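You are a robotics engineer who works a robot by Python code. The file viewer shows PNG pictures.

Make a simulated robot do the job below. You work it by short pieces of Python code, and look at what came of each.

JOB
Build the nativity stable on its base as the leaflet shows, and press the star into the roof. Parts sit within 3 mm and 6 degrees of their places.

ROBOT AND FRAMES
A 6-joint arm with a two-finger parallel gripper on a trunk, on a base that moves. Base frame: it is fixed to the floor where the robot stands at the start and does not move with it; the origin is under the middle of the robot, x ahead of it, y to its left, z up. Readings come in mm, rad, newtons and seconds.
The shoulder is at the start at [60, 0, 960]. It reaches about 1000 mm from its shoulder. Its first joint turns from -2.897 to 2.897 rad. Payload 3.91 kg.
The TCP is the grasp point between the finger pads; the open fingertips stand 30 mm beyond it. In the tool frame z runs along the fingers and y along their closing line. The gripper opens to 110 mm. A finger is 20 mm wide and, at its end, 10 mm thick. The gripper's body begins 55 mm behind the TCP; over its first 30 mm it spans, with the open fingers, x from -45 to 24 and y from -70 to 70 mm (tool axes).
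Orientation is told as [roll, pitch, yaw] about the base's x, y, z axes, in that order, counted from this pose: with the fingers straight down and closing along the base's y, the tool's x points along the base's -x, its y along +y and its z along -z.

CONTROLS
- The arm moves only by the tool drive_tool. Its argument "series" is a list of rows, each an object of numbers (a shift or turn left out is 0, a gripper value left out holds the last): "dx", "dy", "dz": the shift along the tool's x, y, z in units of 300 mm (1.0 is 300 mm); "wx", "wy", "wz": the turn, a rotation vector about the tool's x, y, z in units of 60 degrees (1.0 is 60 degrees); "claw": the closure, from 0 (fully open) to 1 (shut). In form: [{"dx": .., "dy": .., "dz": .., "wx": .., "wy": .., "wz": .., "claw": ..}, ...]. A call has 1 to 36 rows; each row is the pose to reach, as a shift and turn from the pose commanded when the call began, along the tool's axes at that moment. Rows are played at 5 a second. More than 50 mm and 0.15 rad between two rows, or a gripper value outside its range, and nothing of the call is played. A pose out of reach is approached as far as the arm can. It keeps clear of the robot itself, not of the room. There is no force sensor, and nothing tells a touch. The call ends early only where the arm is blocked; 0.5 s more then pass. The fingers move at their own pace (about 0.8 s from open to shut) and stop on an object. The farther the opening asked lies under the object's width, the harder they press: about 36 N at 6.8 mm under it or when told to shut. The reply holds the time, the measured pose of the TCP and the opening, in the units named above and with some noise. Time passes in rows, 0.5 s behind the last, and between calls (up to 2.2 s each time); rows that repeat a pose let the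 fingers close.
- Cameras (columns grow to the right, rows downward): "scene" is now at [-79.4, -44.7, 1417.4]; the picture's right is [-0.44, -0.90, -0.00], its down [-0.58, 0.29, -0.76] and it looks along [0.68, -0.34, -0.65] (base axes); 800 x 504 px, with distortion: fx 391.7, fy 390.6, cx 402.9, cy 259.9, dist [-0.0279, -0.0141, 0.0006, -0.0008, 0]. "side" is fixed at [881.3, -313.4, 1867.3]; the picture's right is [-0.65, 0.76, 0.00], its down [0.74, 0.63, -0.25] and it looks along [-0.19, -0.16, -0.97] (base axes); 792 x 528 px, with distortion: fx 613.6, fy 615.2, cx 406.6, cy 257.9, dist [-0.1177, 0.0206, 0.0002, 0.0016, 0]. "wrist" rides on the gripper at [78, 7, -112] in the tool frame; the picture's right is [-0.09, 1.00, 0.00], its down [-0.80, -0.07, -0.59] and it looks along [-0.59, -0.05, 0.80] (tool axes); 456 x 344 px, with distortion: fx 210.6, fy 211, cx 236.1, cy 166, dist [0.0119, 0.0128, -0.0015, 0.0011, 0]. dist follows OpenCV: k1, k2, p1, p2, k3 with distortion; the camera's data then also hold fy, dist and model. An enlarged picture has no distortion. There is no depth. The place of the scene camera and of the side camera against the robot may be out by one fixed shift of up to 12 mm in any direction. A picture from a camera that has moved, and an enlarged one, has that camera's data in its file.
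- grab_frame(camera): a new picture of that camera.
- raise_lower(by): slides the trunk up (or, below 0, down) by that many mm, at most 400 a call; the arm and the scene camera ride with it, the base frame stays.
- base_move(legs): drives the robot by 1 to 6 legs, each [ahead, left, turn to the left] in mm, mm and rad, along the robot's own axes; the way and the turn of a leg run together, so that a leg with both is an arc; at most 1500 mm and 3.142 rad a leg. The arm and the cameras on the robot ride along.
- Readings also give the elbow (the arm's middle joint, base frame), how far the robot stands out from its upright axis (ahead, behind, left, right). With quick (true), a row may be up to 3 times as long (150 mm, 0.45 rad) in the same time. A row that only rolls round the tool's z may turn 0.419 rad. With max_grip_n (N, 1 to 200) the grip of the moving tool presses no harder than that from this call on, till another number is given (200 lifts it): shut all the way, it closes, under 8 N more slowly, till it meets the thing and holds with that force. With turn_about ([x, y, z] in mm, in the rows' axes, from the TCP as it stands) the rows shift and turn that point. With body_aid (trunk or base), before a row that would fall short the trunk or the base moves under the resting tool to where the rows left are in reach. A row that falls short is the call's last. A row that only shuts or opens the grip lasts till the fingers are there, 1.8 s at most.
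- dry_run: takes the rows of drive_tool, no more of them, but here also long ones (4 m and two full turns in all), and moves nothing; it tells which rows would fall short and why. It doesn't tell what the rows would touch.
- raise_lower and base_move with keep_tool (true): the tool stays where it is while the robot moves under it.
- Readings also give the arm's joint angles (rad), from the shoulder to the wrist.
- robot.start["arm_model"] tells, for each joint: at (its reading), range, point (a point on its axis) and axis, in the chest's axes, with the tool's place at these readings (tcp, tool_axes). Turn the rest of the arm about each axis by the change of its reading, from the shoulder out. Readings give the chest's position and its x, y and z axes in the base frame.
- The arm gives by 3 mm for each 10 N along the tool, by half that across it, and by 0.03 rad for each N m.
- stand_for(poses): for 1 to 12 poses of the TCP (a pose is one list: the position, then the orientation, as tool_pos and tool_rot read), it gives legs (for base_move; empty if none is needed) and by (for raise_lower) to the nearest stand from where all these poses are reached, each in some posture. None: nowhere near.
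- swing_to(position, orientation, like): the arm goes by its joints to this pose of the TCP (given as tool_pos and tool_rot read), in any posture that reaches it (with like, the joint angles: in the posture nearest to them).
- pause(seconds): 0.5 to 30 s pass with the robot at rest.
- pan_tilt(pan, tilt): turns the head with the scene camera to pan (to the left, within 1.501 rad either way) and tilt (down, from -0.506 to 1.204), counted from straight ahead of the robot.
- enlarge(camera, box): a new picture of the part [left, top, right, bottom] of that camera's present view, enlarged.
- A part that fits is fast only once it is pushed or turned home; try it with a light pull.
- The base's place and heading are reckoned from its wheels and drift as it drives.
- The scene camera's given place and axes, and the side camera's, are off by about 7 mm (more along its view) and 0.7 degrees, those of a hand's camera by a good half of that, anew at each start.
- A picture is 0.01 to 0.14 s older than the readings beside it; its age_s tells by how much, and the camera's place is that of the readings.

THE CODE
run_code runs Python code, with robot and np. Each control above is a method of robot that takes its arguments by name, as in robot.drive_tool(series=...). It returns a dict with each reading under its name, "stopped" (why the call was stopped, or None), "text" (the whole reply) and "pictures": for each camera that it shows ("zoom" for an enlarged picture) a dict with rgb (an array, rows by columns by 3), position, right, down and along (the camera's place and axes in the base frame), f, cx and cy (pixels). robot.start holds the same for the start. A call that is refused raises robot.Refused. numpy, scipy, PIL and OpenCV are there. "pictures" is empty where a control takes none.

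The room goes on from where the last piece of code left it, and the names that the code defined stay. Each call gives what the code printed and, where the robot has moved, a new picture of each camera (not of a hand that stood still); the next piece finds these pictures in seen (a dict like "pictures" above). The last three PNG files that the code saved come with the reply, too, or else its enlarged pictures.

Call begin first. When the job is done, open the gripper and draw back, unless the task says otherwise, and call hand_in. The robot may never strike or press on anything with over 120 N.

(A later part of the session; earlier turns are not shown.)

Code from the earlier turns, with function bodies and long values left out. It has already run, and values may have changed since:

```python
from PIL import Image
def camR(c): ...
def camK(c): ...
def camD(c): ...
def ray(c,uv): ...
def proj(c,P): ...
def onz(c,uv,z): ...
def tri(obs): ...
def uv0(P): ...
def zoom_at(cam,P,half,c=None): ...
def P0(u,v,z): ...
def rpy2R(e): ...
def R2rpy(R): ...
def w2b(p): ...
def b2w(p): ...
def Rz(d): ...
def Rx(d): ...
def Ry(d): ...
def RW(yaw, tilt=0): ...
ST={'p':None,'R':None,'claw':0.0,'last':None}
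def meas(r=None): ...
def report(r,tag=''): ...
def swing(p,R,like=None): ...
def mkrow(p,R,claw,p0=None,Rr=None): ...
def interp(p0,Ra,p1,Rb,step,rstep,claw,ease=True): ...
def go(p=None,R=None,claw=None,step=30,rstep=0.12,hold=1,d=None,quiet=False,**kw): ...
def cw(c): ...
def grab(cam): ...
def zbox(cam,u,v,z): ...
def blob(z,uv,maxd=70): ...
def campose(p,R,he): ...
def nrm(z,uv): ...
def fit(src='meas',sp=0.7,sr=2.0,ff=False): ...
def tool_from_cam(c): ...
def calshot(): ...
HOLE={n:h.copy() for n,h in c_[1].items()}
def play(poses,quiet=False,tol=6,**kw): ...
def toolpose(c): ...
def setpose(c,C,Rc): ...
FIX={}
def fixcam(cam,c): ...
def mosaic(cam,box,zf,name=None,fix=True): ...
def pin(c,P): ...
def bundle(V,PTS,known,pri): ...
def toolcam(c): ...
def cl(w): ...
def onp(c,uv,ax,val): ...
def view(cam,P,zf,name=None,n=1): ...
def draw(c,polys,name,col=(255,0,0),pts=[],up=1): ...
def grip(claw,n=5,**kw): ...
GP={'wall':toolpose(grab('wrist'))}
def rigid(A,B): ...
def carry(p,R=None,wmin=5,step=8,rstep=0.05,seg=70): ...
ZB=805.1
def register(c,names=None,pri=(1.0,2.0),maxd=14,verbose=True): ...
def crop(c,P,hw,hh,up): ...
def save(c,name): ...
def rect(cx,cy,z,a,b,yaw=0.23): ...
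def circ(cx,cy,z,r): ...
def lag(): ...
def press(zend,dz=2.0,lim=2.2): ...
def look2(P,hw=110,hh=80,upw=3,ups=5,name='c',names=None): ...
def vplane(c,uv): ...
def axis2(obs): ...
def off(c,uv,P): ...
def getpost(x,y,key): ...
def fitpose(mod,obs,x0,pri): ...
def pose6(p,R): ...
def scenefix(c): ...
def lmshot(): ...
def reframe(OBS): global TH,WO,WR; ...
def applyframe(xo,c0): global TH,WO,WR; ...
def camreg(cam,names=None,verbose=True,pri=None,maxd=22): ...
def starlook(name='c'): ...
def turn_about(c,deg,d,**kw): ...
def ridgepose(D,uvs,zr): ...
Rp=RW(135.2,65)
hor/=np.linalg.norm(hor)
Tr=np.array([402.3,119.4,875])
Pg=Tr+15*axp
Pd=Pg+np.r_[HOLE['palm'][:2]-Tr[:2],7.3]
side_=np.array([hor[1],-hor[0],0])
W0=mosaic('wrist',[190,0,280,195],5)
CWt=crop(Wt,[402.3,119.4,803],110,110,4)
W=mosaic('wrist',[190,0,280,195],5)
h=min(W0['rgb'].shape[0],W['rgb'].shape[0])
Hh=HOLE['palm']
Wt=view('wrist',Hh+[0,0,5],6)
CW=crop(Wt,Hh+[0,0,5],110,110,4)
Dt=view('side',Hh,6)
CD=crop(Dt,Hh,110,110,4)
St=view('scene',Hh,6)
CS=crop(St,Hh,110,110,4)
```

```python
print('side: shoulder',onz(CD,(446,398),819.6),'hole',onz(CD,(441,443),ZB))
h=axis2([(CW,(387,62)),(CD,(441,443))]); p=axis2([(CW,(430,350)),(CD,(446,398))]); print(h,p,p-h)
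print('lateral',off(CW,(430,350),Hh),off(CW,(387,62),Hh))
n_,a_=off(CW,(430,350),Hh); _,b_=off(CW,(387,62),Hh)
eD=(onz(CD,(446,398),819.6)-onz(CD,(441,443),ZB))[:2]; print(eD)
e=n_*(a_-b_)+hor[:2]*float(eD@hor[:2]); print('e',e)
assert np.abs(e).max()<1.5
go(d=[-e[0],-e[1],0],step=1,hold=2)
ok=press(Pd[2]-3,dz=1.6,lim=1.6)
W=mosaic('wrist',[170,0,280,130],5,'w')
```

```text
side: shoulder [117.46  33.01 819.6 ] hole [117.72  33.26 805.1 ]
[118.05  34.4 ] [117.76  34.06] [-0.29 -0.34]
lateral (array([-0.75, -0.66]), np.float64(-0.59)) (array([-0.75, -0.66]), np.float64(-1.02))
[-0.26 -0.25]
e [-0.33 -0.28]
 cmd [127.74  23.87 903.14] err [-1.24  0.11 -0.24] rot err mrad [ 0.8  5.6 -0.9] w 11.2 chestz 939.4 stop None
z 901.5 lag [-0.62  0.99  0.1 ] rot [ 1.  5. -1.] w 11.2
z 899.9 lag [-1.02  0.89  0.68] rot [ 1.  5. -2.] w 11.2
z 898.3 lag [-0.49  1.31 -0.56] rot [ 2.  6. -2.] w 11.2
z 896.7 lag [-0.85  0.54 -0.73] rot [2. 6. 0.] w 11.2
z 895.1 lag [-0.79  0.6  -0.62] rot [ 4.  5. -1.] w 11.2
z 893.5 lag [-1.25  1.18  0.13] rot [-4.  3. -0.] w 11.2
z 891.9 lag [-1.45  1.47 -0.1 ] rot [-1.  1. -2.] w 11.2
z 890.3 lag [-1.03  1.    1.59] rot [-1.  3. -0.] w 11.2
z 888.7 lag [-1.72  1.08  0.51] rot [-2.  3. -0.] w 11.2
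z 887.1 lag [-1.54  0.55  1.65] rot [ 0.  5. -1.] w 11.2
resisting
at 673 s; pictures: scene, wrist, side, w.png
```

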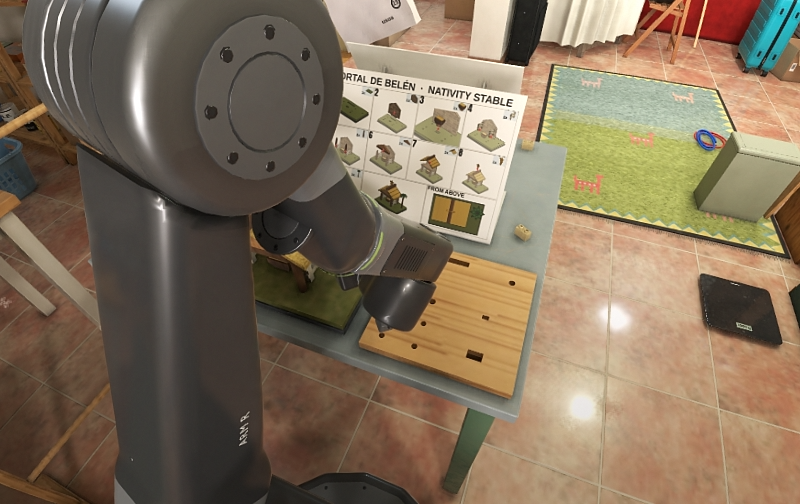

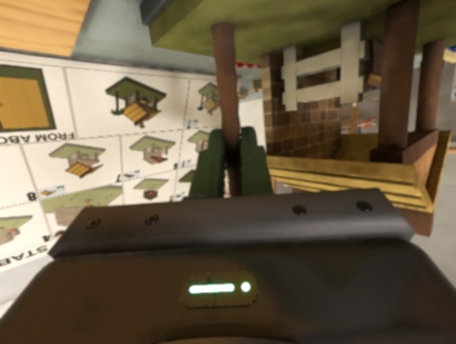

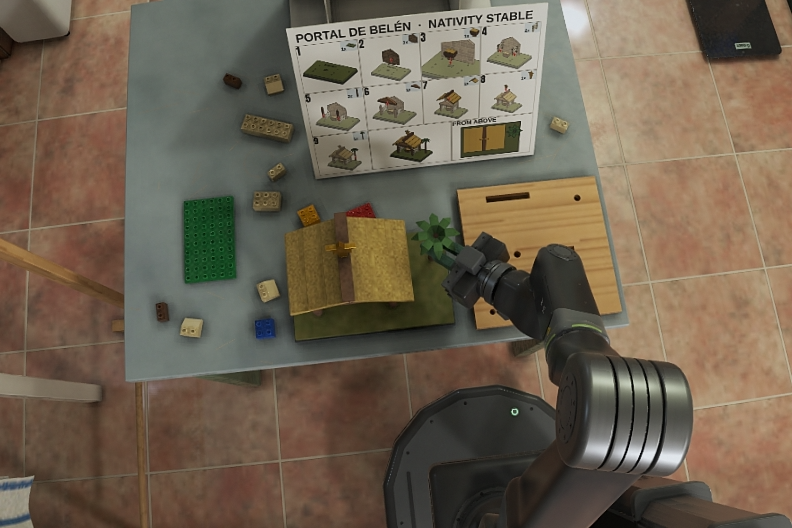

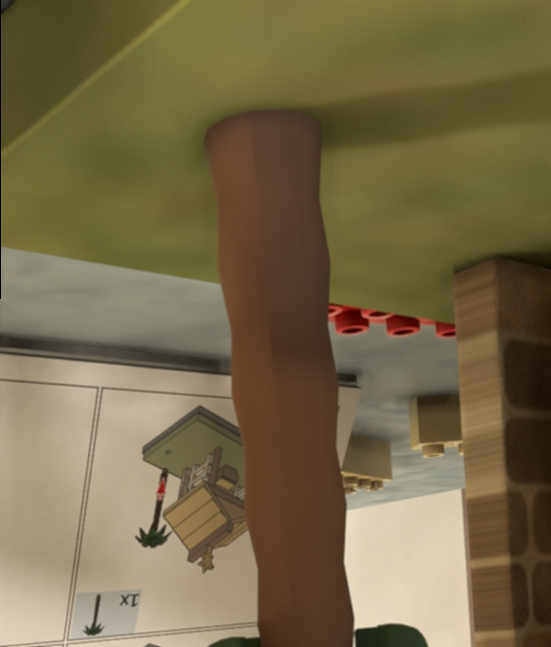

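```python
go(d=[0,0,1.2],step=1)
grip(cl(30),5)
go(d=hor*85,step=8,hold=2)
go(claw=0.0,d=hor*15,hold=5)
W=mosaic('wrist',[170,10,400,195],4)
Image.fromarray(W['rgb'][::-1,::-1]).save('w.png')
```

```text
cmd [127.74  23.87 888.34] err [-1.45  0.05 -0.14] rot err mrad [-0.8  5.8 -0.2] w 11.2 chestz 939.4 stop None
 cmd [127.74  23.87 888.34] err [-1.27 -0.6   0.46] rot err mrad [ 3.1 -2.3 -2.3] w 30.2 chestz 939.4 stop None
 cmd [188.05 -36.02 888.34] err [0.59 0.63 0.76] rot err mrad [ 3.1 -2.3 -3.3] w 30.2 chestz 939.4 stop None
 cmd [198.69 -46.59 888.34] err [ 0.99 -0.37  0.56] rot err mrad [-1.2  0.6 -1.4] w 110.0 chestz 939.4 stop None
at 680 s; pictures: scene, wrist, side, w.png
```

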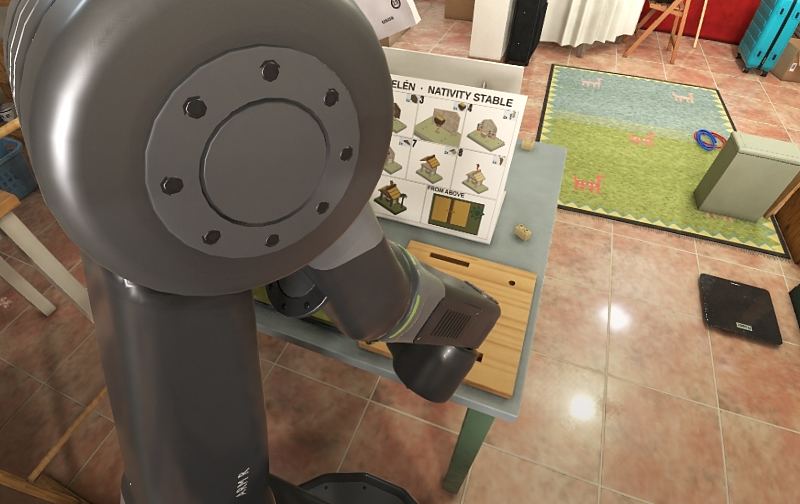

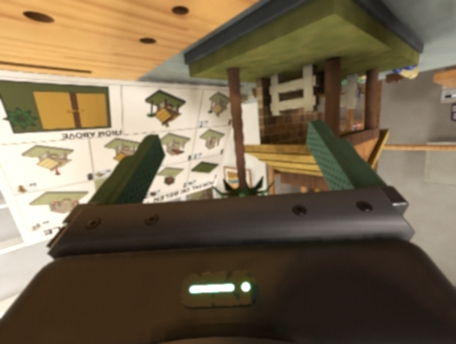

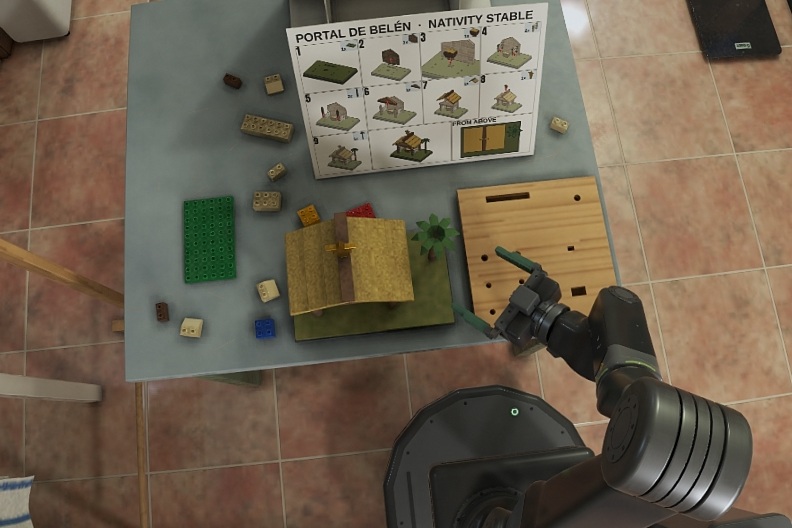

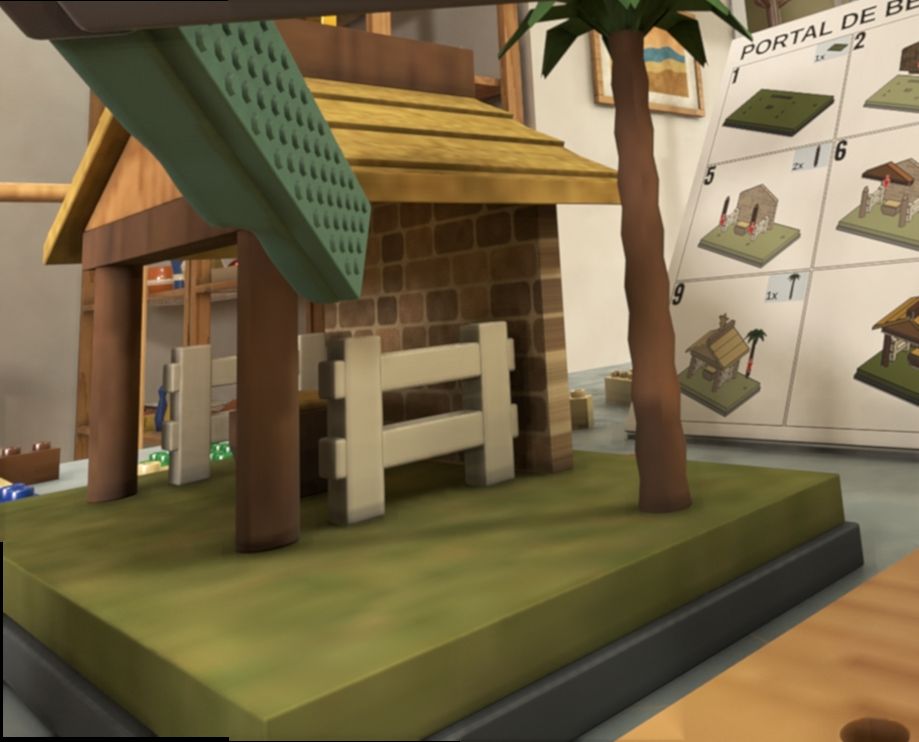

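```python
go(d=[25,-25,170],step=20,quiet=True)
go([220,-160,1120],RW(100),step=25,quiet=True)
go([-130,-260,1170],RW(60),step=35,hold=2)
r=robot.raise_lower(by=-250); ST['last']=r; ST['p'][2]-=250
r=robot.pan_tilt(pan=-1.0,tilt=0.5); ST['last']=r; print(meas()[0])
LM=['t1','t2','t3','t4','t5','t6']
c=scenefix(grab('scene')); FIX['scene']=(c['position'],camR(c))
FIX['scene']=camreg('scene',pri=(4,4),maxd=50); FIX['side']=camreg('side')
SF=view('scene',[5,0,905],5,n=2); DF=mosaic('side',[278,200,468,345],6)
def B(x,y,z): return np.r_[np.array([-27.3,-2.4])+Rz(0.23)[:2,:2]@np.array([x,y]),ZB+z]
ideal=[[B(-9,-58.6,173),B(9,-58.6,173),B(9,77.4,173),B(-9,77.4,173),B(-9,-58.6,173)],
       [B(-80,-49,85),B(80,-49,85),B(80,-49,100),B(-80,-49,100),B(-80,-49,85)],
       [B(80,50,0),B(80,50,70)],[B(80,60,0),B(80,60,70)],circ(*HOLE['postL'],8),circ(*HOLE['postR'],8),circ(*HOLE['palm'],7.2),
       [B(-24,-14.7,27.5),B(24,-14.7,27.5)],rect(*HOLE['fRf'][:2],ZB+51.5,12,12),rect(*HOLE['fLf'][:2],ZB+51.5,12,12)]
tips=[B(145+39.3*np.cos(a),35+39.3*np.sin(a),129.5) for a in np.radians(np.arange(8)*45)]+[B(145,35,136.7),B(-22,5.6,221.5),B(22,5.6,221.5),B(0,5.6,237.3)]
draw(SF,ideal,'s',pts=tips); draw(DF,ideal[:1]+[[B(-100,-58.6,96),B(-100,77.4,96)],[B(100,-58.6,96),B(100,77.4,96)]],'d',pts=tips);
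```

```text
cmd [-130. -260. 1170.] err [ 0.04 -0.27  0.1 ] rot err mrad [-0.5 -0.9  2.3] w 110.0 chestz 939.3 stop None
[-129.25 -260.15  918.8 ]
reg scene ['t1', 't2', 't3', 't4', 't5', 't6'] [-2.46  0.23  0.65 -1.64  1.81 -1.47] res 0.9
reg side ['t1', 't2', 't3', 't4', 't5', 't6'] [ 0.05  0.09 -0.12 -0.12 -0.    0.2 ] res 0.5
at 696 s; pictures: scene, wrist, side, s.png, d.png
```

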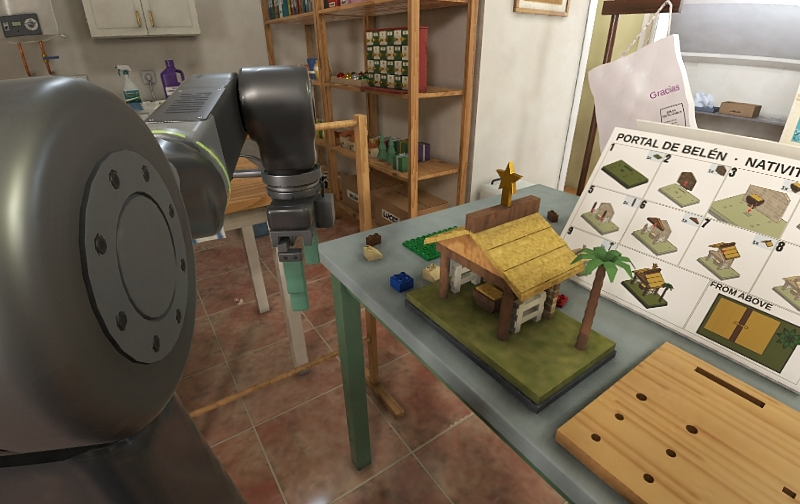

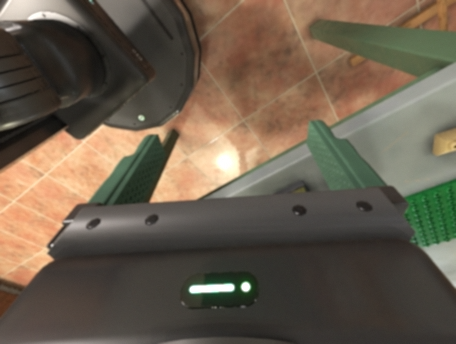

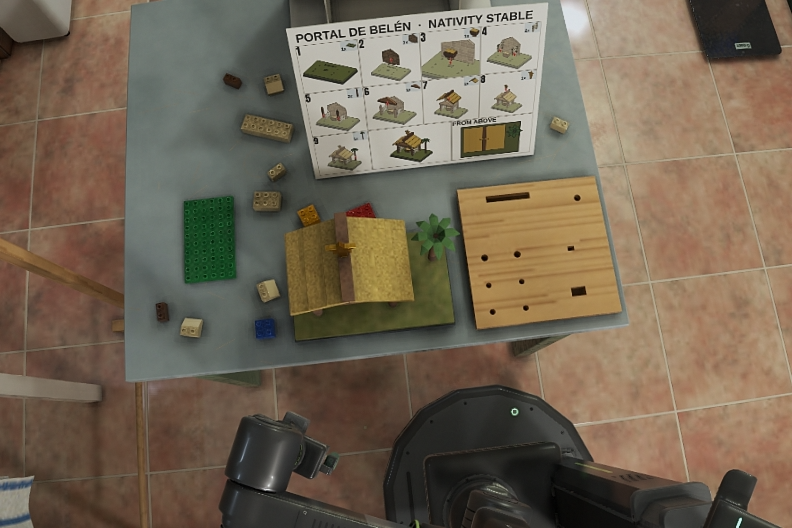

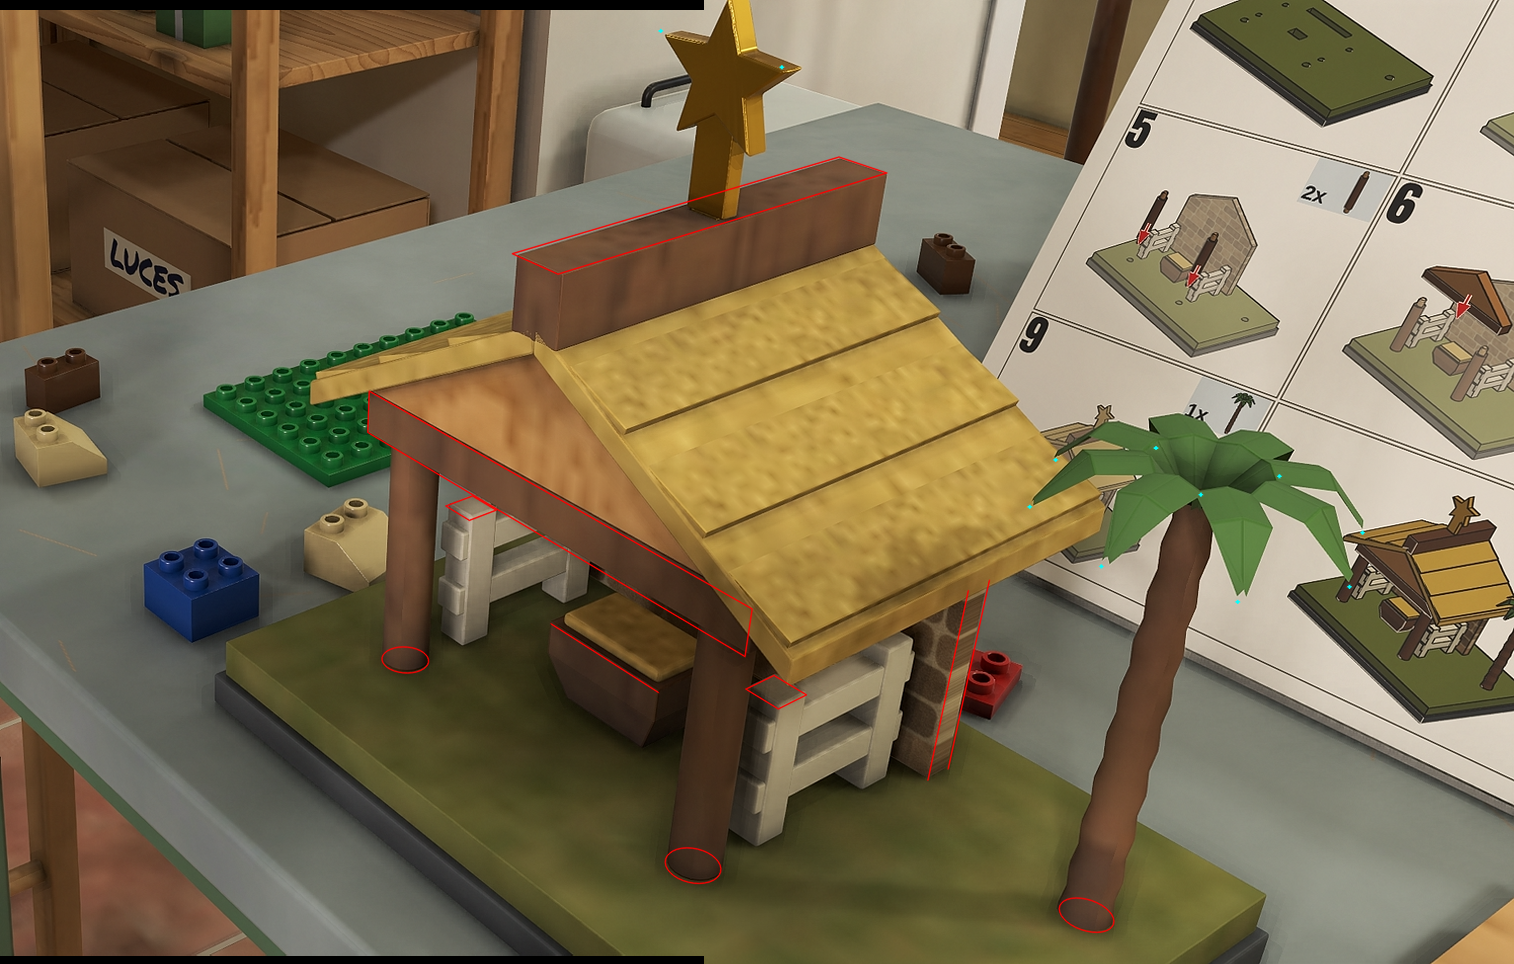

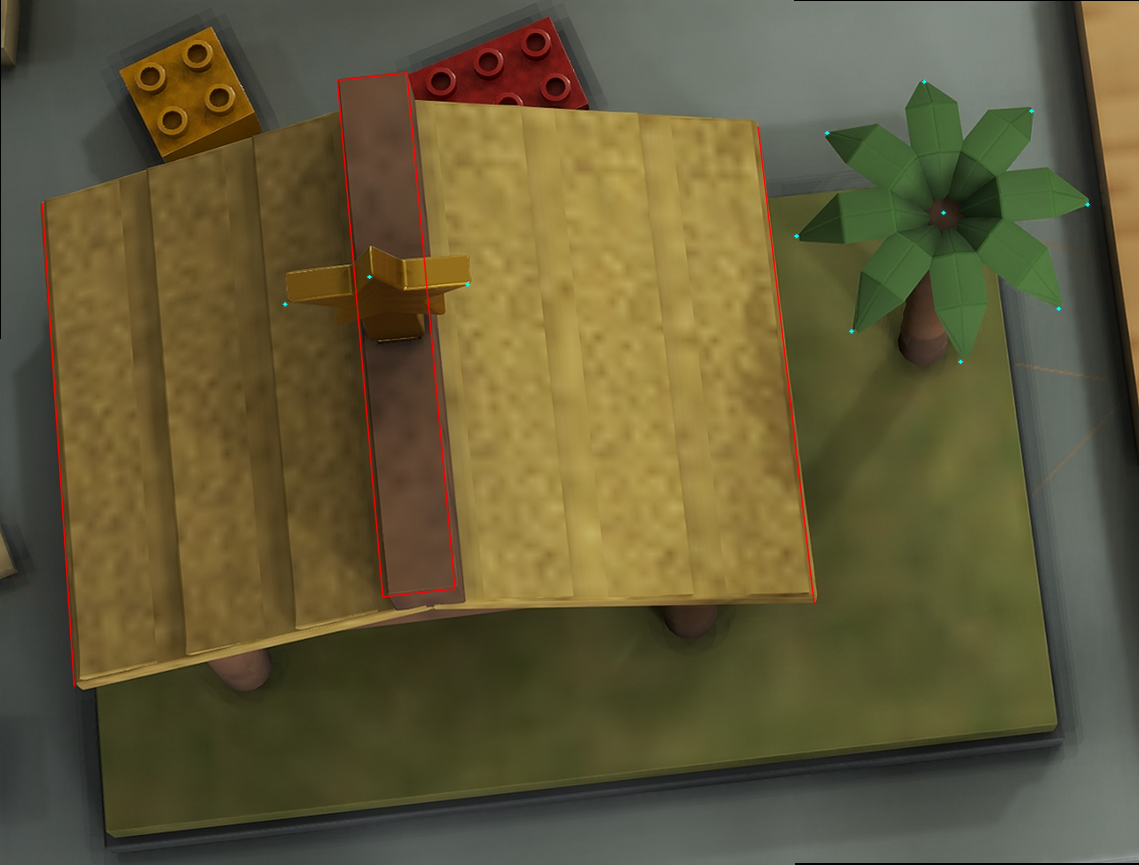

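Request:
hand_in()

```text
Handed in.
```

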